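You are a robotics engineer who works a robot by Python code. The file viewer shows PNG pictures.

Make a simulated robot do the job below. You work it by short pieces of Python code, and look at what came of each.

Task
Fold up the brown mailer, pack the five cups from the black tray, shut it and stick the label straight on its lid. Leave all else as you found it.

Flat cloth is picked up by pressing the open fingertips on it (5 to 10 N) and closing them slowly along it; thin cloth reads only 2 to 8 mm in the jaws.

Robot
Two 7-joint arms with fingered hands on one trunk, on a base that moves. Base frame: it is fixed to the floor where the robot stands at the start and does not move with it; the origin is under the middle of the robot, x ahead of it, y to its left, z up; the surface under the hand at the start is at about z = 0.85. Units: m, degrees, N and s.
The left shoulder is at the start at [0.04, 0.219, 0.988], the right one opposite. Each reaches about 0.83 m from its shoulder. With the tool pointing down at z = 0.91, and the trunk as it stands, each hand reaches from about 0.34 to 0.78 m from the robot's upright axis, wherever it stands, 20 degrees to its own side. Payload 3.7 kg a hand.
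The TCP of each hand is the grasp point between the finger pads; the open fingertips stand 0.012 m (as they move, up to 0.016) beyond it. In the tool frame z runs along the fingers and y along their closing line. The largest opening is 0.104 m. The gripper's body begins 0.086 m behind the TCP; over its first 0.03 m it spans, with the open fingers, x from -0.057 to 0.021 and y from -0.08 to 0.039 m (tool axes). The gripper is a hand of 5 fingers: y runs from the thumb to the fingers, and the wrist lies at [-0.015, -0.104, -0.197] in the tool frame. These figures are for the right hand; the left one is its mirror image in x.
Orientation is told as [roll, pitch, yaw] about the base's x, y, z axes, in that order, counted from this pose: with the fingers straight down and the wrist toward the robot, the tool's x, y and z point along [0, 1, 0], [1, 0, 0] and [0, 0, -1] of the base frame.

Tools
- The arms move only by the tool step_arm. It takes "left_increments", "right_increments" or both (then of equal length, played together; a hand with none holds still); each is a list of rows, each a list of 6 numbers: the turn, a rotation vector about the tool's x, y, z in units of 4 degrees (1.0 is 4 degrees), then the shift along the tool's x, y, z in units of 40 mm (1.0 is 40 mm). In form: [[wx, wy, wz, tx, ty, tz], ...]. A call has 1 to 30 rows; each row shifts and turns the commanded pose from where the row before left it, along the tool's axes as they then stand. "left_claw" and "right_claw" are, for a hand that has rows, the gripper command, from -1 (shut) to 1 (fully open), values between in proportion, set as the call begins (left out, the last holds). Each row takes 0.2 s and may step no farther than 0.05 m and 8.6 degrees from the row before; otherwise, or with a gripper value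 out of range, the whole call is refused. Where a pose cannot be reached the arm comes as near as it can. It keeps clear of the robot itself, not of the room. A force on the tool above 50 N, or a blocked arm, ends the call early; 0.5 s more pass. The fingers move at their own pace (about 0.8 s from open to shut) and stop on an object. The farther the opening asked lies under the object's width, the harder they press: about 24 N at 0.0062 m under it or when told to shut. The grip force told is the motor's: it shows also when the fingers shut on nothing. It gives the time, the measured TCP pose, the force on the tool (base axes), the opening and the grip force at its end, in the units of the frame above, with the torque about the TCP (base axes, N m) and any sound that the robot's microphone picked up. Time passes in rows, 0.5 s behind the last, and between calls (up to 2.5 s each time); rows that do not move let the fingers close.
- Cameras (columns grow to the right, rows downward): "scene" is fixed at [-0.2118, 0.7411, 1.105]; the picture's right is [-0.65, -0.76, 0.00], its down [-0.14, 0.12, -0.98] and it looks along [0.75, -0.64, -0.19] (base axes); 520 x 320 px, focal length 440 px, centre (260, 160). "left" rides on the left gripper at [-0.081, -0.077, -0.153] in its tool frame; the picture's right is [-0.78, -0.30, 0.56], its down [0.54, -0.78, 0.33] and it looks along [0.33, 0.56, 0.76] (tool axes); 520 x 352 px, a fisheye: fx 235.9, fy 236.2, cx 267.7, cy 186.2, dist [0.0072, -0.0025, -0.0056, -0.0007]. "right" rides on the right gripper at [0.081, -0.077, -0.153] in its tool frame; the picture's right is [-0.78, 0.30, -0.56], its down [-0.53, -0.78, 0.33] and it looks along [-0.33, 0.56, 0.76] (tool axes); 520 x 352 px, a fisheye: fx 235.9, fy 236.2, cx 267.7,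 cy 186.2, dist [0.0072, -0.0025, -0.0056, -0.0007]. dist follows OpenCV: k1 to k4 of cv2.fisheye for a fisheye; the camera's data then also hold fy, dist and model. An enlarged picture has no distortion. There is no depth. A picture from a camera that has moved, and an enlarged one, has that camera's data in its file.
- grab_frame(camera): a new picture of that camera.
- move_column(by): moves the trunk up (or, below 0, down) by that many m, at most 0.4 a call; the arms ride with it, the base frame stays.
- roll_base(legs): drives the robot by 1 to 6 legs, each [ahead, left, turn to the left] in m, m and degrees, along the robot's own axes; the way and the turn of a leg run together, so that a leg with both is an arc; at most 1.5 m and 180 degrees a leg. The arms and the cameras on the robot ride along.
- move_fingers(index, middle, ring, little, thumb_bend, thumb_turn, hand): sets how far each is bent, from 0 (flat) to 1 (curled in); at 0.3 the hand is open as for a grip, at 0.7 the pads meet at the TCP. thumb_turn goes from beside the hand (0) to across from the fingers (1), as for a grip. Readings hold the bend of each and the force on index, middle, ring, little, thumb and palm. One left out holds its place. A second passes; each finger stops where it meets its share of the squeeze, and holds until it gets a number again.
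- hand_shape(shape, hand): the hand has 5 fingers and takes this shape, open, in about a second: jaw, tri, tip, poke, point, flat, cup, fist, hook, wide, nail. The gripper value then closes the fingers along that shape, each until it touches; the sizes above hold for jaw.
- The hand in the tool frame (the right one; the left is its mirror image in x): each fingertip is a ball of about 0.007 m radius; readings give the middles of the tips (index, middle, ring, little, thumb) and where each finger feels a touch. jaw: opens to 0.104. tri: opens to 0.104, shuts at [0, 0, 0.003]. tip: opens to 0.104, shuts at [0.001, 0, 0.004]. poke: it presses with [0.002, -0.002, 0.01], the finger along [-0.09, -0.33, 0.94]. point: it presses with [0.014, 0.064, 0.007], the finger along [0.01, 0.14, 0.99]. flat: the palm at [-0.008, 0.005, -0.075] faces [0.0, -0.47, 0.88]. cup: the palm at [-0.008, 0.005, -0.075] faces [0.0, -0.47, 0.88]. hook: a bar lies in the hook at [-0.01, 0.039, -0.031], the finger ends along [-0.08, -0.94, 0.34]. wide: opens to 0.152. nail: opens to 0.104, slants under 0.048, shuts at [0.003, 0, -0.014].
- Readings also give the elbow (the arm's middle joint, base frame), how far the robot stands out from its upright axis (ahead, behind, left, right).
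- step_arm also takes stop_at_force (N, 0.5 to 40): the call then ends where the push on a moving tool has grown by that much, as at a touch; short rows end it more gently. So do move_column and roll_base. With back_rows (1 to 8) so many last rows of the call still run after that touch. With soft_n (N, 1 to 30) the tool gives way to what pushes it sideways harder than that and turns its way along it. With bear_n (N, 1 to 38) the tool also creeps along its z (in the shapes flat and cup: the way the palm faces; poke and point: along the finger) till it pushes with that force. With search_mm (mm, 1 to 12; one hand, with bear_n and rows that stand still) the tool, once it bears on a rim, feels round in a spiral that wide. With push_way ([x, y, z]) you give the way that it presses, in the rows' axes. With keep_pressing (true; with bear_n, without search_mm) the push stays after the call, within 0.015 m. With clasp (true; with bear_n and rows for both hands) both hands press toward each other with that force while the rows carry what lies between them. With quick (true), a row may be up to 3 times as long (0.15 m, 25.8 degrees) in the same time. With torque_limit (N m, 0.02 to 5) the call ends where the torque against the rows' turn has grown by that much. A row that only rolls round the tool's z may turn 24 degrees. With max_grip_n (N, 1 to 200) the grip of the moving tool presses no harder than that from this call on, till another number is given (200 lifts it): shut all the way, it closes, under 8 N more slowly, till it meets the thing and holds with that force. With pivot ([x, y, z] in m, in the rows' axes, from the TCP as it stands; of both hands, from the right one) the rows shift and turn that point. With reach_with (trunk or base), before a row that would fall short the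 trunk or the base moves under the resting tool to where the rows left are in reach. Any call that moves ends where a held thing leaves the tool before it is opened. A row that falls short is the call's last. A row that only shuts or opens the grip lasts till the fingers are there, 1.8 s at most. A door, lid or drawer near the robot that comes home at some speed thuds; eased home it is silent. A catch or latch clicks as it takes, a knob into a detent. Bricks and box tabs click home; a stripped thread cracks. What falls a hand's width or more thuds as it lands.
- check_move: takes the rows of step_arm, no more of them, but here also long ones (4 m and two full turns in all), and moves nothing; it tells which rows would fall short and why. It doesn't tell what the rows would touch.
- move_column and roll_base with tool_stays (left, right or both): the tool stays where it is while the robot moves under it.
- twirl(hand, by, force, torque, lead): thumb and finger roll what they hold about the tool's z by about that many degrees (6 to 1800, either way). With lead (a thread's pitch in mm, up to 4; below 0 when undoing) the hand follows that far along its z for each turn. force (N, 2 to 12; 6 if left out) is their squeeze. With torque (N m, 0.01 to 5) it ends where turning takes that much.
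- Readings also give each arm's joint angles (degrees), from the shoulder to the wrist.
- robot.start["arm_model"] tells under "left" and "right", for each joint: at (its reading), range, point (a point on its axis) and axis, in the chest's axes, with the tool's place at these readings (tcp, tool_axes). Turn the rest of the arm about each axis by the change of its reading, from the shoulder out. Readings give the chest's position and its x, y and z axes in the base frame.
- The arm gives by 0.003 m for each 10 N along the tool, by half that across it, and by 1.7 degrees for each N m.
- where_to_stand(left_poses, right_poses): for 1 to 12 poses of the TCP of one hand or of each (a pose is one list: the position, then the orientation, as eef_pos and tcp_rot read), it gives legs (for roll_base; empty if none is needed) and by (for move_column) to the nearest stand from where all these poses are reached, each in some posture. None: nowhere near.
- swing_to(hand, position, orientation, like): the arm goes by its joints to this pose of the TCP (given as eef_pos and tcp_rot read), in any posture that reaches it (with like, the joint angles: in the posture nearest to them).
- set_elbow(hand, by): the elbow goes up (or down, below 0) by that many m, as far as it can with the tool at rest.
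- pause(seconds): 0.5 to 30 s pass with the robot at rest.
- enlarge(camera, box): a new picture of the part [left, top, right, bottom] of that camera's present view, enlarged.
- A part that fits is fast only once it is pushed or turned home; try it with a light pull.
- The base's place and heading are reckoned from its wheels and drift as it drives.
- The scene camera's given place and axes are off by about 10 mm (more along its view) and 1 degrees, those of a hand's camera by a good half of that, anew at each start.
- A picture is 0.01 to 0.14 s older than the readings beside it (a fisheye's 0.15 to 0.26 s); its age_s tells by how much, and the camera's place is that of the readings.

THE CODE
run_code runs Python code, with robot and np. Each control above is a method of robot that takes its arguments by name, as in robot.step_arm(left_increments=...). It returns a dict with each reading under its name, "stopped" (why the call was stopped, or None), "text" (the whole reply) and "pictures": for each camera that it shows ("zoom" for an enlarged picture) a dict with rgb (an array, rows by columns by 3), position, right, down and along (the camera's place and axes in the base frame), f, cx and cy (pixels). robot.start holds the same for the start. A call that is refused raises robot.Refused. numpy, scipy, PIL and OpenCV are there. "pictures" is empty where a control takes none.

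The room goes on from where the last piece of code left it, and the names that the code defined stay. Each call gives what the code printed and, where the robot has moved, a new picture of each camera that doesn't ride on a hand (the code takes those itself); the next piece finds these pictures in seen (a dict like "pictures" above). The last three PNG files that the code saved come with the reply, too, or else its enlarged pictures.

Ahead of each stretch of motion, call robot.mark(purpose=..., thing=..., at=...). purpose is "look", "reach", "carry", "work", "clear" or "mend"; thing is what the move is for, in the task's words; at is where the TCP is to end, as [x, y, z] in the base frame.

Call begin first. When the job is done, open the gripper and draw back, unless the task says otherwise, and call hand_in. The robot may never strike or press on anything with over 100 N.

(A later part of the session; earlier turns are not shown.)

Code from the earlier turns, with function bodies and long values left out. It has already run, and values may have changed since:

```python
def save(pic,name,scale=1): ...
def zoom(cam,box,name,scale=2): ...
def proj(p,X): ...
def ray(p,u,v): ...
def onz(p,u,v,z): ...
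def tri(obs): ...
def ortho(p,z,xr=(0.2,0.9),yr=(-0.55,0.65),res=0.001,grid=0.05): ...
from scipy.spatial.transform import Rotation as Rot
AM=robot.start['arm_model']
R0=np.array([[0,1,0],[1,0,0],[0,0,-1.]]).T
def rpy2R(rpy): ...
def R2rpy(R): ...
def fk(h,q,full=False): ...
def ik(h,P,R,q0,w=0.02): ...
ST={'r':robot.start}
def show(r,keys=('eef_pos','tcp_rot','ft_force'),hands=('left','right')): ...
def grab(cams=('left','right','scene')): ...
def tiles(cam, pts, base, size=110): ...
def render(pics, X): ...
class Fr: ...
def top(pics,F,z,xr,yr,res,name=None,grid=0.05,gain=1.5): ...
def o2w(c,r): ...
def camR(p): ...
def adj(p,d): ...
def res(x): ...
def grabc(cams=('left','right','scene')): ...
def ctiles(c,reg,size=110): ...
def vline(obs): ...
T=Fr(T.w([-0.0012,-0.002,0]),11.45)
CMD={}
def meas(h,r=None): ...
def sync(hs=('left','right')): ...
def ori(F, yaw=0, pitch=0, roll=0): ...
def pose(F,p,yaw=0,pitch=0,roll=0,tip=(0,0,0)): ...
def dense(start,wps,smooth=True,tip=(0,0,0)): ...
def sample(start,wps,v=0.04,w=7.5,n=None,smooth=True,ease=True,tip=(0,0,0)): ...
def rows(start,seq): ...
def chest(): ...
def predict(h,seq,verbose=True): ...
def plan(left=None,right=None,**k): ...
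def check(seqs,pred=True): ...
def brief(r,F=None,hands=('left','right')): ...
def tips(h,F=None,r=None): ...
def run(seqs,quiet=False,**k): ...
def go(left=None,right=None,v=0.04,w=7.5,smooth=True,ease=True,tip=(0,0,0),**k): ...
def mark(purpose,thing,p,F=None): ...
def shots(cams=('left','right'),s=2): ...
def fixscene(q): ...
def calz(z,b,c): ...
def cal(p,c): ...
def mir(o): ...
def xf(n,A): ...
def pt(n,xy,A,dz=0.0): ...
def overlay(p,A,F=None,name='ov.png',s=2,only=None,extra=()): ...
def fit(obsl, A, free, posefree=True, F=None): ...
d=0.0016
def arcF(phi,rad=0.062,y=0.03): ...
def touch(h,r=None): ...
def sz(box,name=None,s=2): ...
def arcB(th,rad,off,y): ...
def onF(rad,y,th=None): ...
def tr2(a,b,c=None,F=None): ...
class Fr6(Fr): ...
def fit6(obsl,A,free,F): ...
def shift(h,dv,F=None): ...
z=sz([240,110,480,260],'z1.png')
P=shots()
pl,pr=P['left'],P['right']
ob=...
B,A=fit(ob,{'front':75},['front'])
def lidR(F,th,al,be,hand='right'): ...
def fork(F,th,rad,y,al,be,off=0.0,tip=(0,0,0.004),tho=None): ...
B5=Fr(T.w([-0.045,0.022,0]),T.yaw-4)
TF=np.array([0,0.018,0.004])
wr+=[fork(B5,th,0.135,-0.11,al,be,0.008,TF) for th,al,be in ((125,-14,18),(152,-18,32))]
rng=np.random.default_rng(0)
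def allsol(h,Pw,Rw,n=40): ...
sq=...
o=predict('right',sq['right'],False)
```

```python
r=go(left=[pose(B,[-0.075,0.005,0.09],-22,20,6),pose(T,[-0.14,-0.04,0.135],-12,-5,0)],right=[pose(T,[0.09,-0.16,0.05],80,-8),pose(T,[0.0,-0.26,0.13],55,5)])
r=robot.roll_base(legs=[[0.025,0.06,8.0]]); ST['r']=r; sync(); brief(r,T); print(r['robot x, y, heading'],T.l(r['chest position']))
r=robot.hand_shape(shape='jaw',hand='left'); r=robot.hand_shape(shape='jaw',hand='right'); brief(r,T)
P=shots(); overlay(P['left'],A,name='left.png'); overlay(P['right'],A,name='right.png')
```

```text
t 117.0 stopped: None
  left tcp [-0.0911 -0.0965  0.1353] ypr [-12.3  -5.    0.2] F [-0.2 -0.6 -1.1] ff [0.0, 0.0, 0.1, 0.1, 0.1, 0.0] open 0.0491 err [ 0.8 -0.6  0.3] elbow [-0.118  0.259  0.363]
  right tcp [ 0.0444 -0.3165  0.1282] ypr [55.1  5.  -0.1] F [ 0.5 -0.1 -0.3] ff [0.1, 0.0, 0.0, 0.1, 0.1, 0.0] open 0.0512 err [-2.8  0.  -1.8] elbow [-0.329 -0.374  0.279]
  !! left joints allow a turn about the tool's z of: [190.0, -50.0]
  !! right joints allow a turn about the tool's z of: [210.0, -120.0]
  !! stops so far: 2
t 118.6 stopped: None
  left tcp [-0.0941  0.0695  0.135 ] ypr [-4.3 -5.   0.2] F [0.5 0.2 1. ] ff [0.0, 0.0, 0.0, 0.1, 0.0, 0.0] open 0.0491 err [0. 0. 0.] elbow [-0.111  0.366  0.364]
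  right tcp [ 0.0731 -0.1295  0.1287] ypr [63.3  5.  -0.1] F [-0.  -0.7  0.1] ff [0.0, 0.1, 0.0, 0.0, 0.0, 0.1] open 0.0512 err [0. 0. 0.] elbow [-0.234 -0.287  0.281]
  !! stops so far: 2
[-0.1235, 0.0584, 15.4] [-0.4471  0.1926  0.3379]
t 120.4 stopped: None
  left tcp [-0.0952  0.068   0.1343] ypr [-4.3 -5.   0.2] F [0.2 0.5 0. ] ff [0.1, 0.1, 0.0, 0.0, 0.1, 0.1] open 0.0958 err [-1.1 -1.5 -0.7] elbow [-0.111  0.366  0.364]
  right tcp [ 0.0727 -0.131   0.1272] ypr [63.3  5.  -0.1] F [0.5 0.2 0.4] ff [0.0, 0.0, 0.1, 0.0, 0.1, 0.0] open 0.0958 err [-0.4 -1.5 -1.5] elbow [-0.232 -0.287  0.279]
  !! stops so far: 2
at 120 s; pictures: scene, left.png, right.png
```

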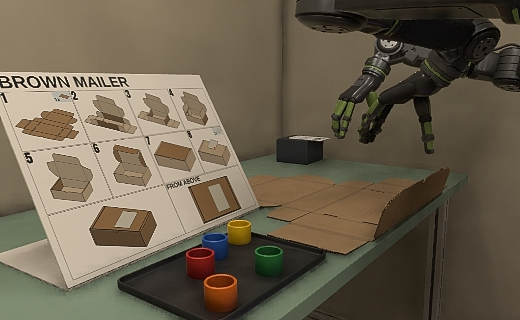

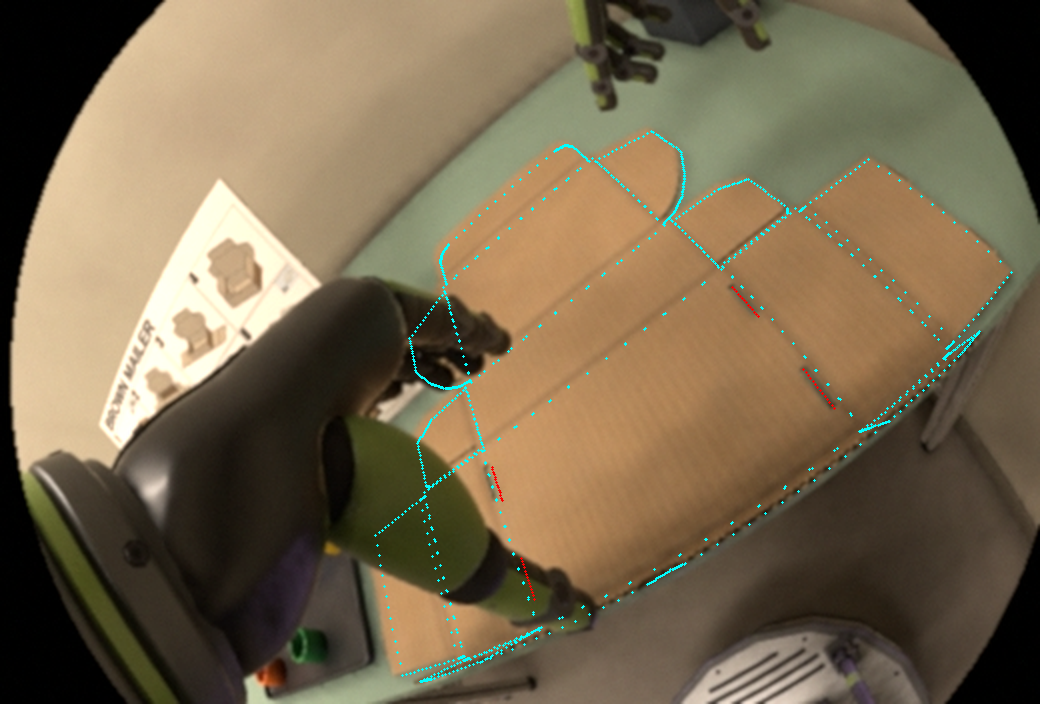

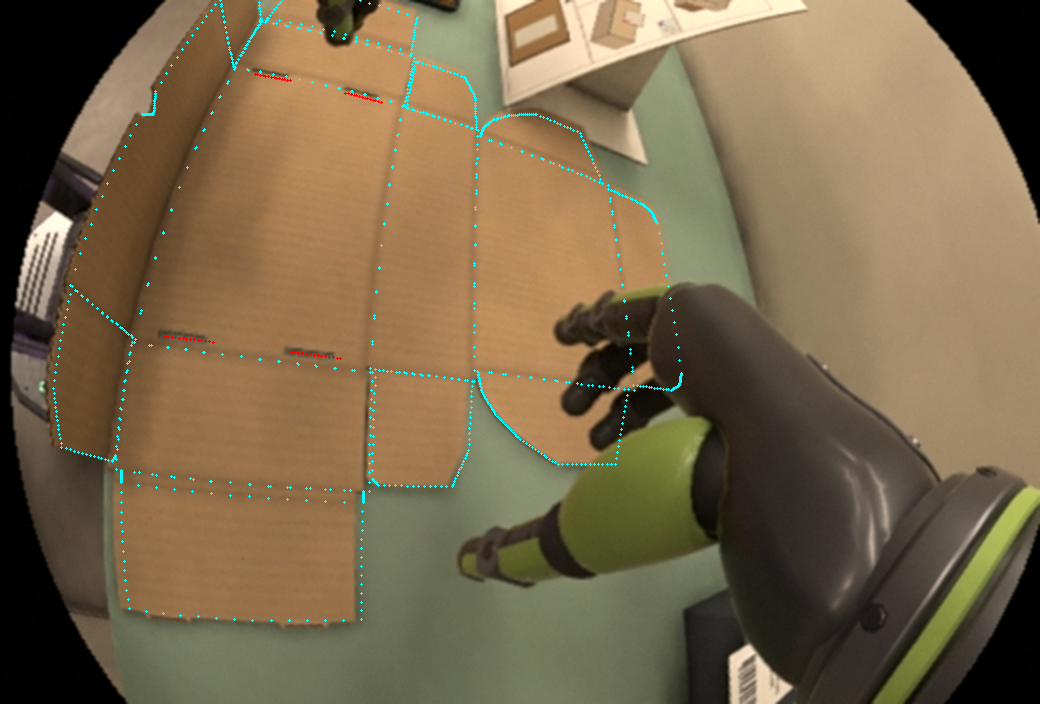

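```python
dd=np.array([-0.0015,0.0015,0]); B=Fr(B.w(dd),B.yaw); T=Fr(T.w(dd),T.yaw); sync()
B5=Fr(T.w([-0.04,0.02,0]),T.yaw-2)
mark('reach','brown mailer front wall',onF(0.05,0.03))
Rf=lidR(B5,-6,12,-25)
sq=plan(left=[pose(B,onF(0.12,0.028),-1,-12),pose(B,onF(0.085,0.03),0,-14)],right=[pose(T,[0.05,-0.17,0.15],10,15),pose(T,[0.09,-0.21,0.15],-50,35),(B5.w([0.17,-0.22,0.125]),Rf)],w=8.3)
check(sq)
r=run(sq,left_claw=-0.3,right_claw=-0.2); print(r['right_joint angles'])
r=go(left=[pose(B,onF(0.05,0.03),0,-14)],v=0.02)
r=robot.step_arm(left_increments=[[0]*6],left_claw=-1,max_grip_n=12); brief(r,hands=('left',))
mark('carry','brown mailer',[-0.079,0.03,0.2],B5)
r=go(left=[pose(B,onF(0.05,0.03)+[0.008,-0.004,0.02],0,-14),pose(B5,[-0.079,0.033,0.11],0,-14),pose(B5,[-0.079,0.03,0.2],0,-12)],v=0.03)
z=sz([240,80,480,260],'z1.png'); P=shots()
```

```text
left hand would fall short: row 16, 17 (row 16: the arm would meet the robot's body; short by 0.003 m and 1.0 degrees; another posture of the arm reaches the last pose; with reach_with the robot looks for a place from which the rows are in reach)
left fingertips at the last pose, as now bent (base frame): [[0.251, 0.015, 0.945], [0.248, 0.032, 0.945], [0.244, 0.048, 0.948], [0.234, 0.062, 0.966], [0.137, -0.002, 0.917]]
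right fingertips at the last pose, as now bent (base frame): [[0.517, -0.246, 0.923], [0.5, -0.243, 0.925], [0.483, -0.243, 0.931], [0.469, -0.257, 0.942], [0.524, -0.195, 1.028]]
left n 23 max err 0.0000 0.0 q end [  91.  -18. -108.  119.   45. -110.  132.] elbow [-0.1208  0.3175  0.3331] wrist [-0.2994  0.1001  0.2493] min y elbow/wrist 0.317 0.090
right n 23 max err 0.0000 0.0 q end [  67.   54.  -45.   46.   89. -102.   99.] elbow [-0.1878 -0.2596  0.2712] wrist [ 0.094  -0.3336  0.3065] min y elbow/wrist -0.311 -0.334
t 126.3 stopped: None
  left tcp [-0.1111  0.0292  0.1181] ypr [ -1.4 -12.    0.2] F [-1.7  1.1 -0.5] ff [0.0, 0.0, 0.0, 0.0, 0.1, 0.1] open 0.038 err [-9.6 -0.8 34.9] elbow [-0.119  0.327  0.336]
  right tcp [ 0.1453 -0.2662  0.1522] ypr [-58.2  39.8   0.9] F [-0.2  0.4 -0.4] ff [0.1, 0.0, 0.0, 0.0, 0.1, 0.0] open 0.0428 err [-24.3  -3.3  27.2] elbow [-0.182 -0.258  0.299]
  !! left hand out of reach, approached as far as the arm can: row 16 (row 16: the arm would meet the robot's body; short by 0.003 m and 0.0 degrees)
  !! left joints allow a turn about the tool's z of: [100.0, 0.0]
  !! right joints allow a turn about the tool's z of: [40.0, -100.0]
  !! stops so far: 2
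[76.5, 54.3, -55.3, 59.6, 73.4, -106.5, 63.6]
t 127.2 stopped: None
  left tcp [-0.1007  0.0272  0.0839] ypr [ -1.4 -12.    0.3] F [0.6 0.2 0.6] ff [0.1, 0.0, 0.0, 0.0, 0.1, 0.0] open 0.0383 err [-9.2 -2.8 34.2] elbow [-0.119  0.335  0.292]
  right tcp [ 0.1436 -0.2679  0.151 ] ypr [-58.2  39.8   0.9] F [-0.4 -0.8 -1.2] ff [0.1, 0.0, 0.0, 0.0, 0.1, 0.1] open 0.0428 err [-26.  -5.  26.] elbow [-0.184 -0.258  0.301]
  !! left joints allow a turn about the tool's z of: [100.0, -20.0]
  !! stops so far: 2
t 129.3 stopped: None
  left tcp [-0.1008  0.0272  0.0844] ypr [ -1.4 -12.    0.2] F [0.5 0.2 0.8] ff [0.1, 0.1, 0.0, 0.0, 0.0, 0.1] open 0.0001 err [-9.3 -2.8 34.7] elbow [-0.119  0.335  0.292]
  !! left joints allow a turn about the tool's z of: [100.0, -20.0]
  !! stops so far: 2
t 131.5 stopped: None
  left tcp [-0.0752 -0.0066  0.2324] ypr [ -3.2 -10.    0.1] F [ 0.4 -0.2  0.6] ff [0.0, 0.0, 0.1, 0.0, 0.0, 0.1] open 0.0001 err [-5.9 -3.4 32.4] elbow [-0.134  0.337  0.437]
  right tcp [ 0.1436 -0.2675  0.1511] ypr [-58.2  39.8   0.9] F [-0.7  0.1 -0.7] ff [0.0, 0.0, 0.1, 0.0, 0.0, 0.0] open 0.0428 err [-26.   -4.6  26.1] elbow [-0.182 -0.259  0.299]
  !! left joints allow a turn about the tool's z of: [190.0, -20.0]
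  !! stops so far: 2
at 132 s; pictures: scene, z1.png, left.png, right.png
```

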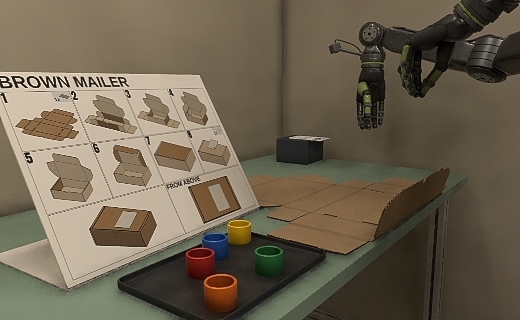

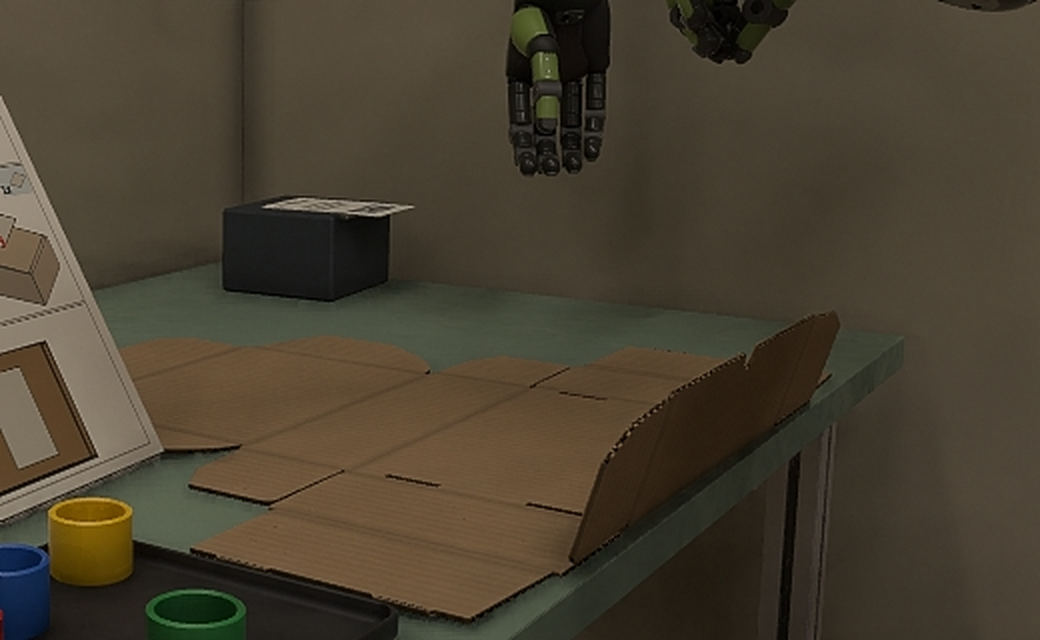

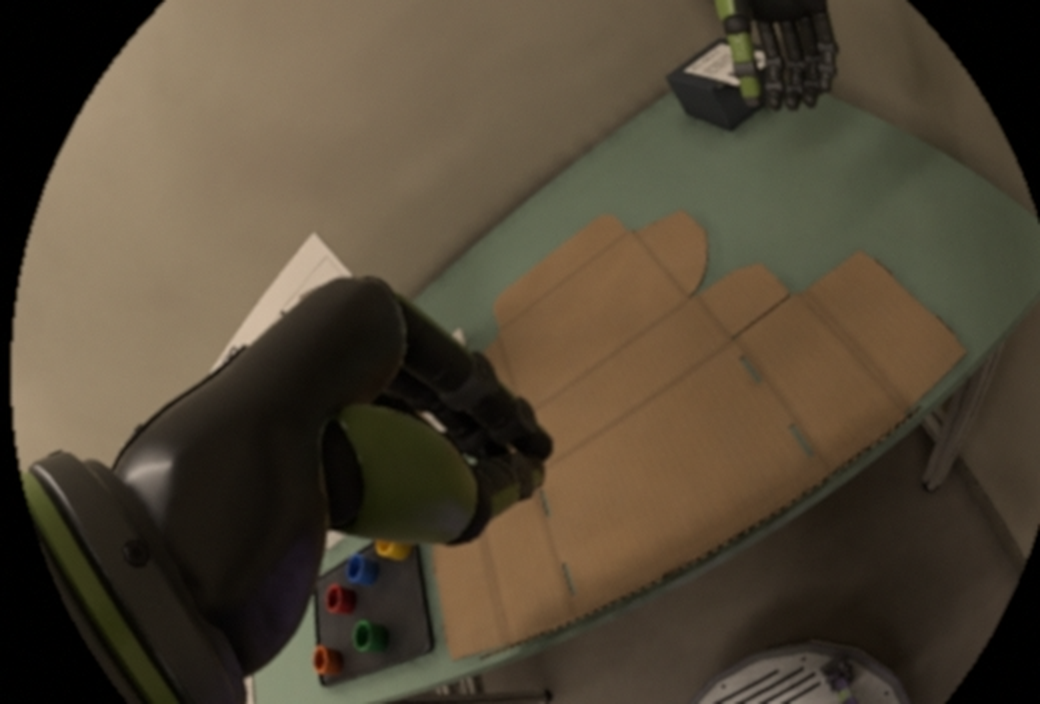

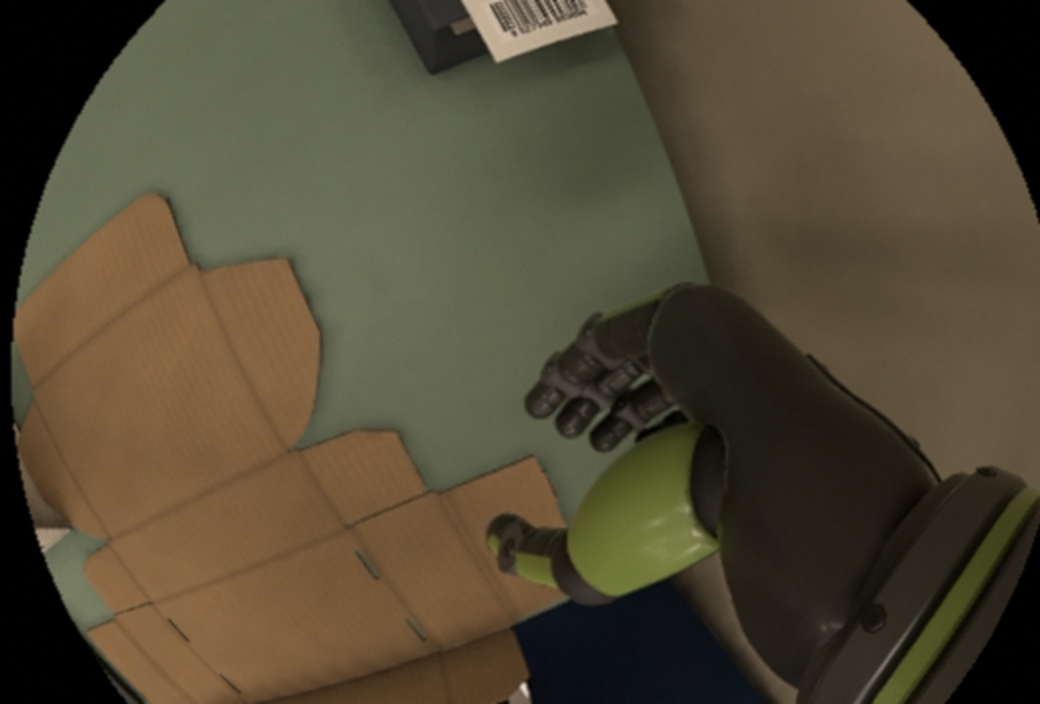

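```python
class Halt(Exception): pass
def run(seqs,quiet=False,F=None,**k):
    n=len(next(iter(seqs.values())))
    for i0 in range(0,n,30):
        a={h+'_increments':rows(CMD[h],s[i0:i0+30]) for h,s in seqs.items()}
        r=robot.step_arm(**a,**k); ST['r']=r
        short='out of reach' in r['text'] or 'short by' in r['text']
        if r['stopped'] or short or 'bear_n' in k or 'soft_n' in k: sync(seqs.keys())
        else:
            for h,s in seqs.items(): CMD[h]=s[i0:i0+30][-1]
        if short or (r['stopped'] and 'stop_at_force' not in k):
            brief(r,F); raise Halt('stopped or short')
        if r['stopped']: break
    if not quiet: brief(r,F)
    return r
def check(seqs,pred=False,strict=True):
    ok=True
    a={h+'_increments':rows(CMD[h],s)[:30] for h,s in seqs.items()}
    t=robot.check_move(**a)['text']
    for l in t.split('\n'):
        if 'fingertips at the last' not in l: print(l)
    if pred:
        for h,s in seqs.items(): predict(h,s)
    ok='fall short' not in t
    if strict and not ok: raise Halt('check')
    return ok
def go(left=None,right=None,v=0.04,w=7.5,smooth=True,ease=True,tip=(0,0,0),chk=True,**k):
    sq=plan(left,right,v=v,w=w,smooth=smooth,ease=ease,tip=tip)
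    if chk:
        t=robot.check_move(**{h+'_increments':rows(CMD[h],s)[:30] for h,s in sq.items()})['text']
        if 'fall short' in t: print(t); raise Halt('check')
    return run(sq,**k)
_brief=brief
def brief(r,F=None,hands=('left','right')):
    r2=dict(r); r2['text']='\n'.join(l for l in r['text'].split('\n') if 'joints allow' not in l and 'stops so far' not in l); _brief(r2,F,hands); ST['r']=r
sync(); print(ST['r']['left_joint angles'])
for p_,y_ in [(-6,0.04),(-6,0.08),(-2,0.05)]:
    sq=plan(left=[pose(B,onF(0.11,y_),0,p_),pose(B,onF(0.05,y_),0,p_),pose(B5,[-0.074,y_,0.11],0,p_),pose(B5,[-0.074,y_,0.2],0,p_),pose(B5,[-0.074,y_,0.05],0,p_)])
    check(sq,True,False)
```

```text
[109.5, -14.0, -85.3, 110.2, 65.3, -104.5, 113.9]
every row is in reach
left n 14 max err 0.0000 0.0 q end [  93.  -16. -110.  108.   49.  -92.  124.] elbow [-0.1162  0.328   0.3406] wrist [-0.2364  0.0819  0.2352] min y elbow/wrist 0.328 0.080
every row is in reach
left n 15 max err 0.0000 0.0 q end [  93.   -9. -111.  116.   46.  -93.  126.] elbow [-0.1088  0.3642  0.3424] wrist [-0.235   0.1219  0.2352] min y elbow/wrist 0.342 0.085
every row is in reach
left n 15 max err 0.0000 0.0 q end [  91.  -12. -108.  109.   50.  -91.  121.] elbow [-0.1116  0.3476  0.3336] wrist [-0.2229  0.0914  0.2434] min y elbow/wrist 0.338 0.081
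at 132 s; pictures: scene
```

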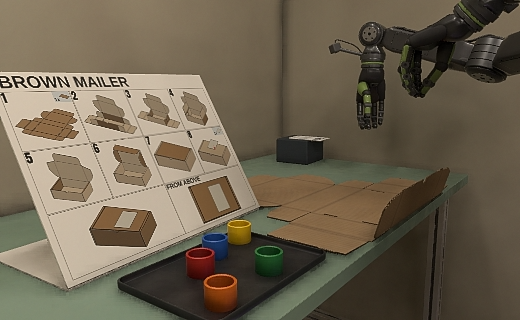

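```python
mark('reach','brown mailer front wall',onF(0.05,0.05,82))
r=go(left=[pose(B,onF(0.125,0.048,80),0,-6),pose(B,onF(0.085,0.05,78),0,-6),pose(B,onF(0.05,0.05,81),0,-6)],right=[(B5.w([0.17,-0.22,0.125]),Rf)],v=0.03,left_claw=-0.2)
r=robot.step_arm(left_increments=[[0]*6],left_claw=-1,max_grip_n=12); brief(r,hands=('left',))
assert r['left_finger forces'][4]>4 and touch('left')
mark('carry','brown mailer',[-0.073,0.05,0.2],B5)
r=go(left=[pose(B,onF(0.05,0.05,81)+[0.012,-0.006,0.02],0,-6),pose(B5,[-0.073,0.053,0.11],0,-6),pose(B5,[-0.075,0.05,0.2],0,-8)],v=0.03)
z=sz([240,80,480,260],'z1.png'); P=shots()
```

```text
t 134.3 stopped: None
  left tcp [-0.0863  0.05    0.0514] ypr [-0.1 -6.  -0.1] F [-0.4 -0.4 -0.1] ff [0.0, 0.0, 0.1, 0.0, 0.1, 0.0] open 0.042 err [-1.2  0.   0.2] elbow [-0.116  0.379  0.27 ]
  right tcp [ 0.1699 -0.2629  0.1251] ypr [-115.4   63.3  -12.6] F [ 0.1  1.5 -0.1] ff [0.1, 0.0, 0.0, 0.1, 0.1, 0.0] open 0.0428 err [ 0.3 -0.1  0.1] elbow [-0.19  -0.258  0.272]
t 136.4 stopped: None
  left tcp [-0.0861  0.0498  0.0515] ypr [-0.1 -6.  -0.1] F [-0.8 -0.5 -0.6] ff [2.3, 0.0, 1.2, 0.1, 3.8, 0.0] open 0.0006 err [-1.1 -0.2  0.3] elbow [-0.116  0.379  0.27 ]
Traceback (most recent call last):
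  File "code60", line 5, in <module>
    assert r['left_finger forces'][4]>4 and touch('left')
           ^^^^^^^^^^^^^^^^^^^^^^^^^^^^^^^^^^^^^^^^^^^^^^
AssertionError
at 136 s; pictures: scene
```

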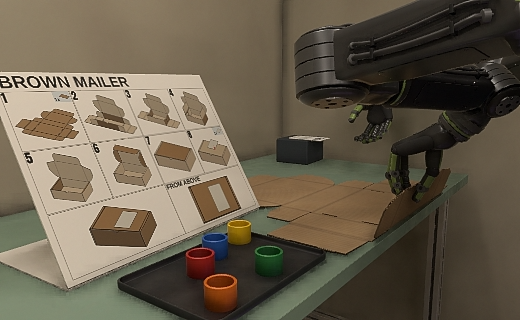

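```python
print(touch('left'),r['left_grip_force'])
mark('carry','brown mailer',[-0.073,0.05,0.2],B5)
r=go(left=[pose(B,onF(0.05,0.05,81)+[0.012,-0.006,0.02],0,-6),pose(B5,[-0.073,0.053,0.11],0,-6),pose(B5,[-0.075,0.05,0.2],0,-8)],v=0.03)
z=sz([240,80,480,260],'z1.png'); P=shots()
```

```text
[[-0.0871, 0.0432, 0.0465], None, [-0.0884, 0.0783, 0.0486], None, [-0.0916, 0.05, 0.0481]] 11.9
t 138.5 stopped: None
  left tcp [-0.0643  0.0161  0.2   ] ypr [-2.2 -7.7 -0.1] F [ 0.8 -0.3 -0.9] ff [6.7, 1.3, 2.1, 0.5, 10.9, 0.0] open 0.0 err [ 0.3 -0.5  0. ] elbow [-0.118  0.362  0.406]
  right tcp [ 0.1704 -0.2633  0.1248] ypr [-115.6   63.2  -12.5] F [-0.8  0.3 -0.1] ff [0.0, 0.0, 0.0, 0.0, 0.0, 0.0] open 0.0428 err [ 0.8 -0.5 -0.2] elbow [-0.195 -0.261  0.273]
at 138 s; pictures: scene, z1.png, left.png, right.png
```

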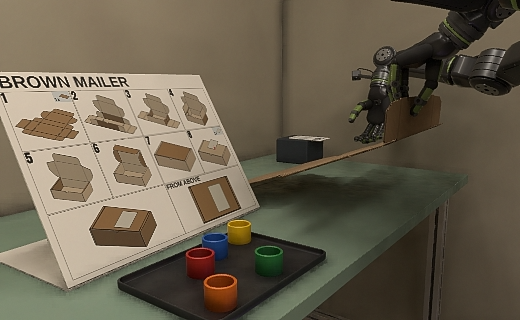

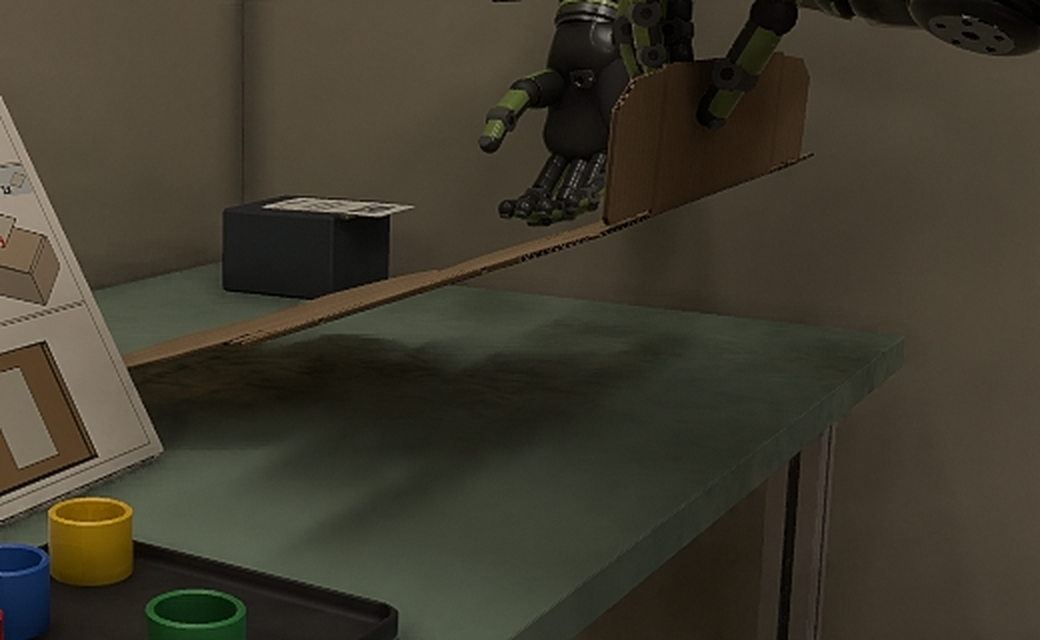

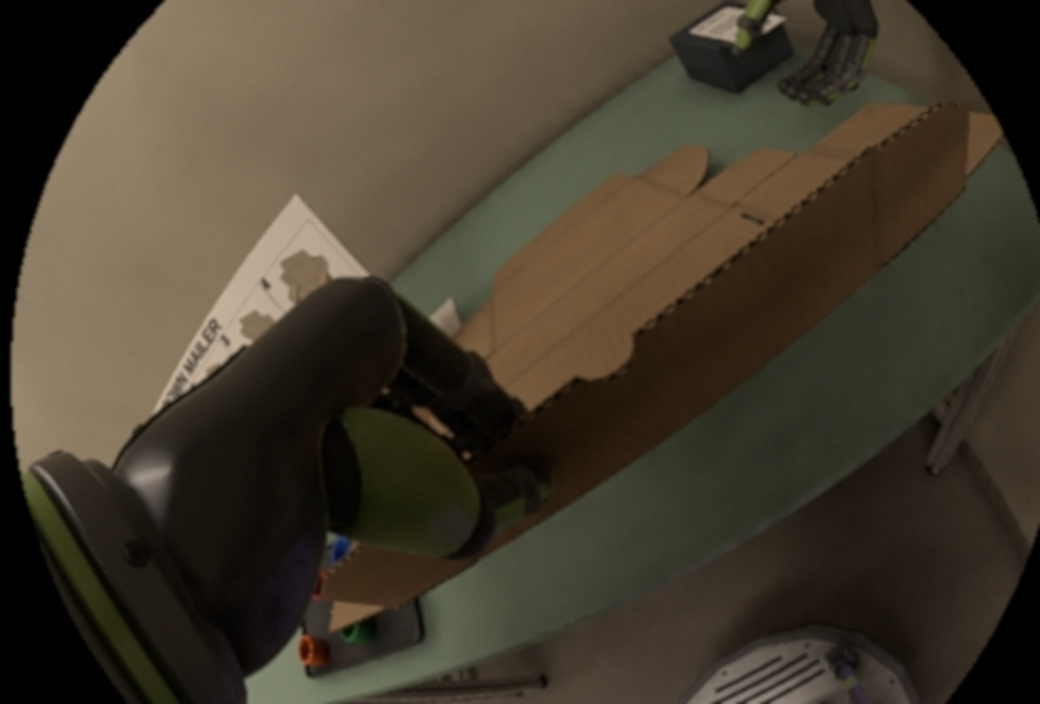

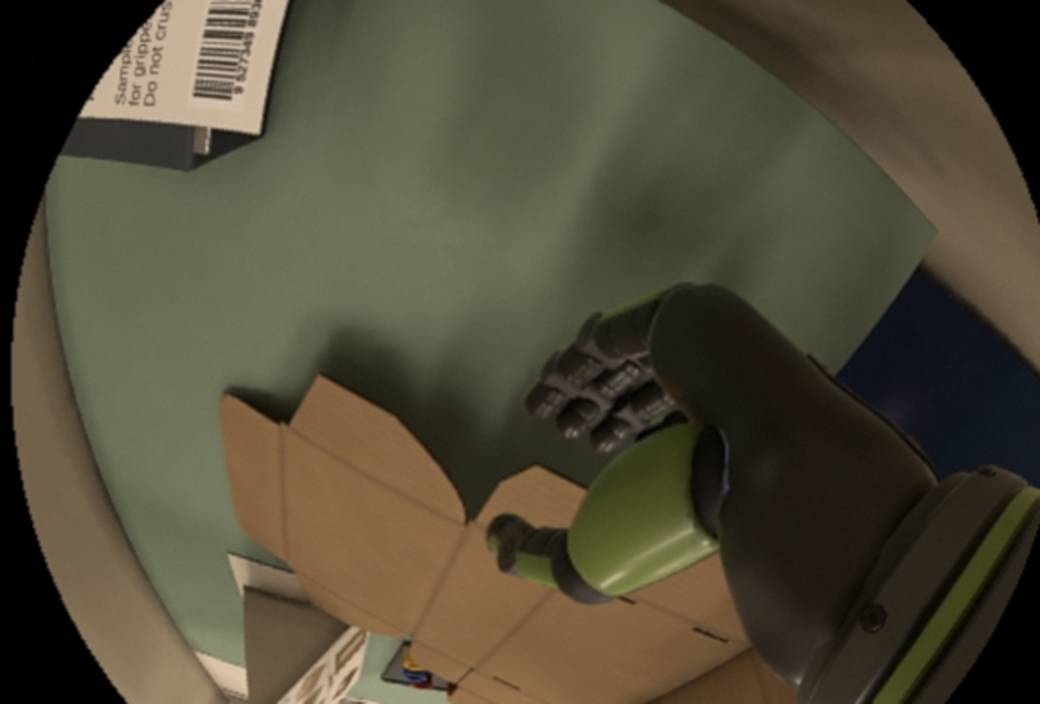

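```python
pl,pr=P['left'],P['right']
ob=[(z,(612,112),'eFL',(-0.133,0.1915),0),(z,(809,70),'eFR',(-0.133,-0.1915),0),(z,(813,153),'inR',(-0.0712,-0.274),0),(z,(222,345),'inL',(0.0712,0.274),0),
(pl,(752,218),'base',(0.041,-0.115),d),(pl,(688,195),'lid',(0.152,-0.111),d),(pl,(866,105),'inR',(0.0712,-0.274),d),(pl,(690,146),'dustR',(0.273,-0.1755),d),(pl,(967,108),'eFR',(-0.133,-0.1915),0),
(pr,(711,635),'base',(-0.041,-0.115),d),(pr,(467,524),'lid',(0.152,-0.111),d),(pr,(537,465),'eBR',(0.133,-0.1915),d),(pr,(319,374),'dustR',(0.273,-0.1755),d),(pr,(395,415),'dustR',(0.217,-0.1755),d),(pr,(280,425),'lid',(0.3025,-0.111),d),(pr,(505,683),'base',(-0.041,0.115),d)]
G,AA=fit6(ob,A,['front','back','lid'],Fr6(B5.w([0,0,0.12]),B5.R@Rot.from_euler('y',19,degrees=True).as_matrix()))
for n,xy in [('dustR',(0.222,-0.135)),('dustR',(0.222,-0.1755)),('eBR',(0.133,-0.1915)),('inR',(0.0712,-0.274)),('base',(-0.0772,0))]: print(n,B5.l(G.w(pt(n,xy,AA))))
overlay(pr,AA,F=G,name='right.png')
```

```text
origin in T [-0.027   0.0333  0.1193] ypr in T [ 0.1 23.9 -1.3] {'front': 47.1, 'back': 4.5, 'lid': 2.4} res [15.   6.2  4.4 16.3  6.3  0.9  3.1  8.3  6.4 12.3  6.6  3.6  7.3  4.2 11.  61.9]
dustR [ 0.2275 -0.113   0.0473]
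dustR [ 0.2294 -0.1534  0.0481]
eBR [ 0.1453 -0.1728  0.0752]
inR [ 0.0911 -0.2574  0.0979]
base [-0.0572  0.0112  0.1522]
at 138 s; pictures: right.png
```

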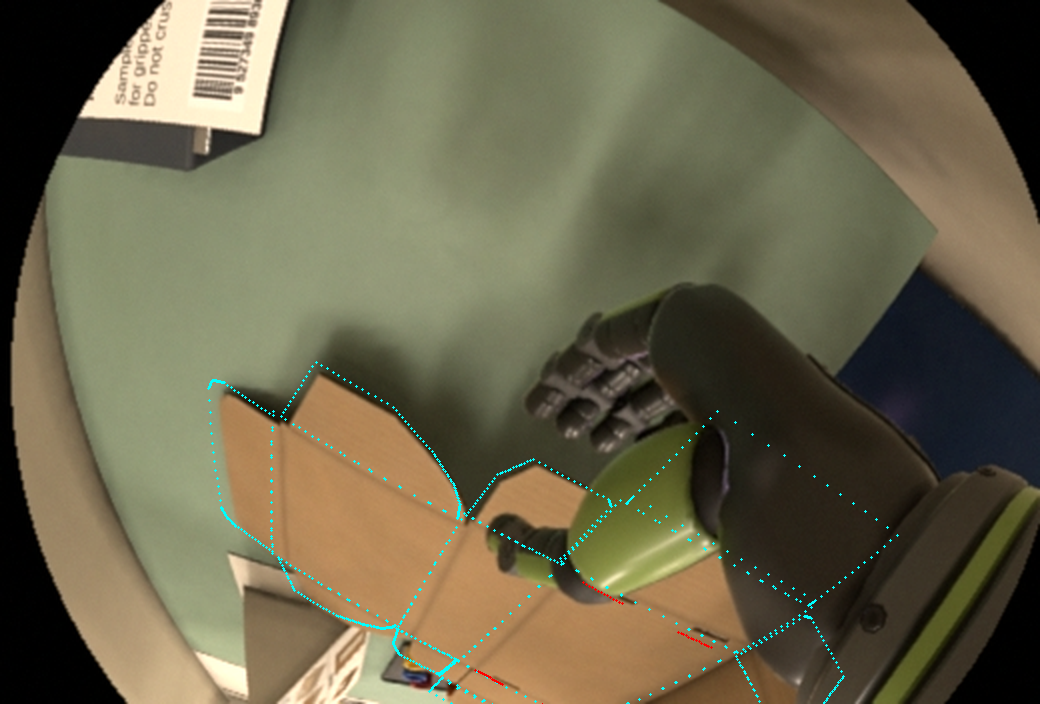

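```python
ob[-1]=(pr,(505,683),'base',(0.041,0.115),d)
G,AA=fit6(ob,A,['front','back','lid'],Fr6(B5.w([0,0,0.12]),B5.R@Rot.from_euler('y',19,degrees=True).as_matrix()))
for n,xy in [('dustR',(0.222,-0.135)),('dustR',(0.222,-0.1755)),('eBR',(0.133,-0.1915)),('inR',(0.0712,-0.274)),('base',(-0.0772,0))]: print(n,B5.l(G.w(pt(n,xy,AA))))
overlay(pr,AA,F=G,name='right.png'); print(ST['r']['right_fingertips'])
```

```text
origin in T [-0.0374  0.0281  0.1232] ypr in T [ 2.9 21.6 -0.1] {'front': 60.3, 'back': 0.5, 'lid': 3.0} res [1.7 3.1 0.5 4.9 1.5 2.6 3.5 1.6 0.4 2.8 2.2 1.  0.7 0.9 1.7 2.3]
dustR [ 0.222  -0.1083  0.0481]
dustR [ 0.2255 -0.1487  0.0482]
eBR [ 0.1429 -0.1719  0.0768]
inR [ 0.0927 -0.259   0.0993]
base [-0.0685  0.0021  0.1534]
[[0.0058, 0.0269, 0.0039], [-0.0105, 0.0267, 0.0037], [-0.0283, 0.0279, -0.0007], [-0.0414, 0.0314, -0.0127], [0.0003, -0.0291, 0.0032]]
at 138 s; pictures: right.png
```

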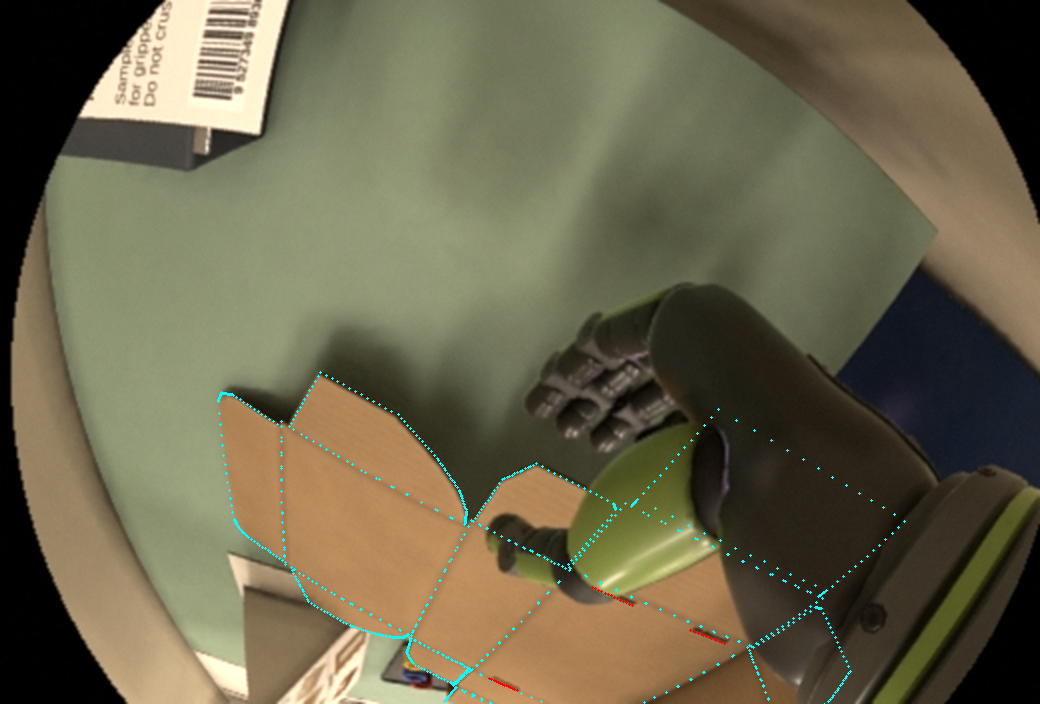

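```python
Rf=lidR(B5,-7,16,-25)
mark('reach','brown mailer lid flap',[0.227,-0.108,0.048],B5)
sq=plan(right=[(B5.w([0.21,-0.2,0.075]),Rf),(B5.w([0.222,-0.165,0.052]),Rf),(B5.w([0.227,-0.11,0.048]),Rf)],v=0.025); check(sq,True)
r=run(sq,F=B5); print(tips('right',G),r['right_joint angles'])
P=shots(('right',))
```

```text
every row is in reach
right n 8 max err 0.0000 0.0 q end [ 65.  39. -48.  41.  85. -89. 108.] elbow [-0.1431 -0.1975  0.2392] wrist [ 0.1493 -0.2221  0.231 ] min y elbow/wrist -0.254 -0.333
t 140.5 stopped: None
  left tcp [-0.0747  0.0498  0.1998] ypr [ 0.1 -7.7 -0.1] F [-0.6 -0.6  0.1] ff [6.3, 1.3, 2.3, 0.5, 10.8, 0.0] open 0.0 err [ 0.3 -0.2 -0.2] elbow [-0.118  0.361  0.405]
  right tcp [ 0.2269 -0.1101  0.0467] ypr [-118.7   62.5  -14. ] F [-0.2  0.7  0.1] ff [0.0, 0.0, 0.0, 0.0, 0.1, 0.1] open 0.0428 err [-0.1 -0.1 -1.3] elbow [-0.148 -0.199  0.236]
[[ 0.236  -0.1463 -0.0173]
 [ 0.2212 -0.1405 -0.0209]
 [ 0.2034 -0.1383 -0.0249]
 [ 0.1868 -0.1451 -0.0274]
 [ 0.2257 -0.1235  0.0331]] [63.3, 39.4, -45.9, 42.9, 83.9, -89.3, 109.1]
at 141 s; pictures: scene, right.png
```

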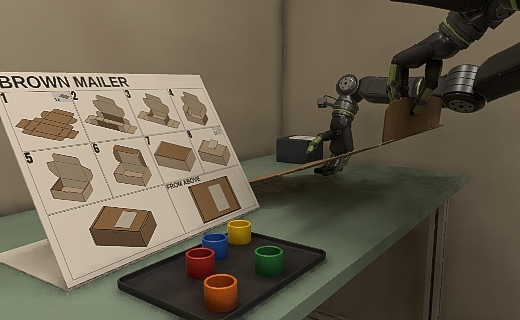

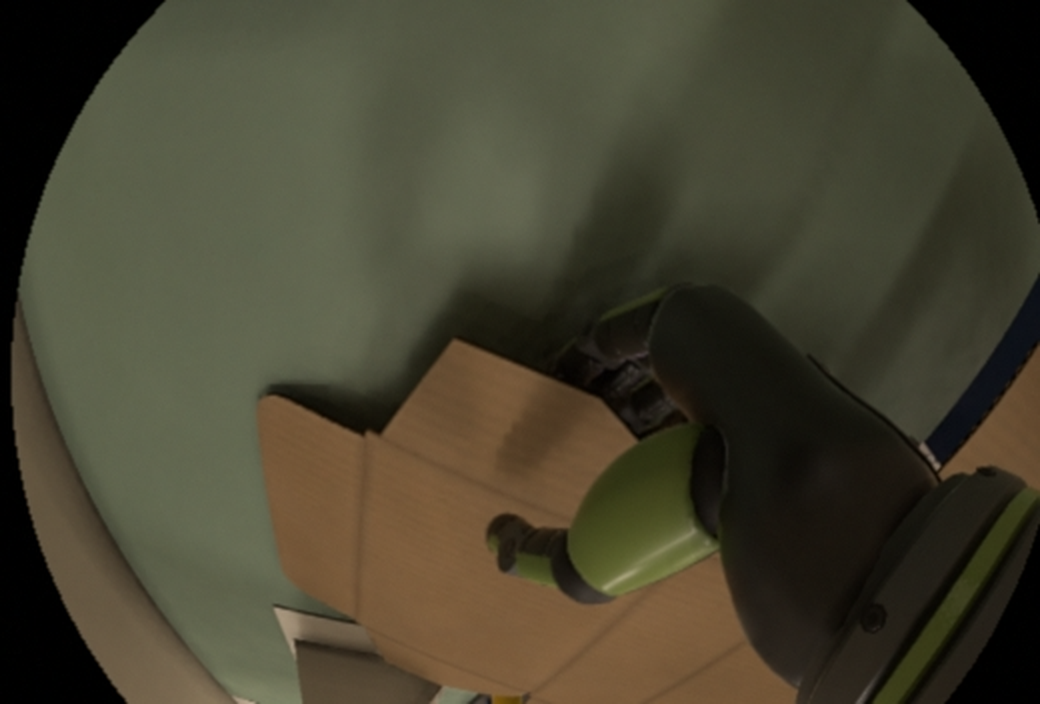

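```python
r=robot.step_arm(right_increments=[[0]*6]*3,right_claw=-1,max_grip_n=8); brief(r,B5); print(r['right_grip_force'])
B6=Fr(T.w([-0.032,0.006,0]),T.yaw-1)
gl=G.l(meas('left')[0]); print('left grip in blank',gl)
mark('carry','brown mailer',[-0.078,0.048,0.05],B6)
wl=[pose(B6,[-0.075,0.053,0.15],1,-8),pose(B6,[-0.082,0.049,0.1],0.5,-8),pose(B6,[-0.08,0.047,0.051],0,-8)]
wr=[(B5.w([0.229,-0.122,0.049]),lidR(B6,-2,15,-25)),(B6.w([0.222,-0.13,0.05]),lidR(B6,4,14,-25)),(B6.w([0.222,-0.135,0.05]),lidR(B6,9,13,-25))]
r=go(left=wl,right=wr,v=0.022,F=B6)
z=sz([240,110,480,260],'z1.png'); P=shots()
```

```text
t 143.8 stopped: None
  left tcp [-0.0747  0.0498  0.2   ] ypr [ 0.1 -7.8 -0.1] F [-0.9  1.4 -0.6] ff [6.7, 1.1, 2.1, 0.4, 10.8, 0.0] open 0.0 err [ 0.3 -0.2  0. ] elbow [-0.118  0.361  0.405]
  right tcp [ 0.2272 -0.1103  0.0467] ypr [-118.8   62.7  -14. ] F [-0.2 -0.9  0.3] ff [3.6, 2.0, 0.3, 0.4, 5.9, 0.1] open 0.001 err [ 0.2 -0.3 -1.3] elbow [-0.148 -0.199  0.236]
7.9
left grip in blank [-0.0963  0.0479  0.0445]
t 146.0 stopped: None
  left tcp [-0.0811  0.0467  0.0528] ypr [ 0.2 -7.6 -0.1] F [-2.7 -0.6  4.7] ff [4.8, 1.2, 2.3, 1.6, 11.9, 0.0] open 0.0004 err [-1.1 -0.3  1.8] elbow [-0.123  0.339  0.262]
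  right tcp [ 0.2228 -0.1355  0.0498] ypr [-82.6  65.3  22.6] F [ 2.3 -0.8 -1.6] ff [3.5, 2.3, 1.6, 2.7, 8.8, 0.0] open 0.0003 err [ 0.8 -0.5 -0.2] elbow [-0.184 -0.232  0.223]
at 146 s; pictures: scene, z1.png, left.png, right.png
```

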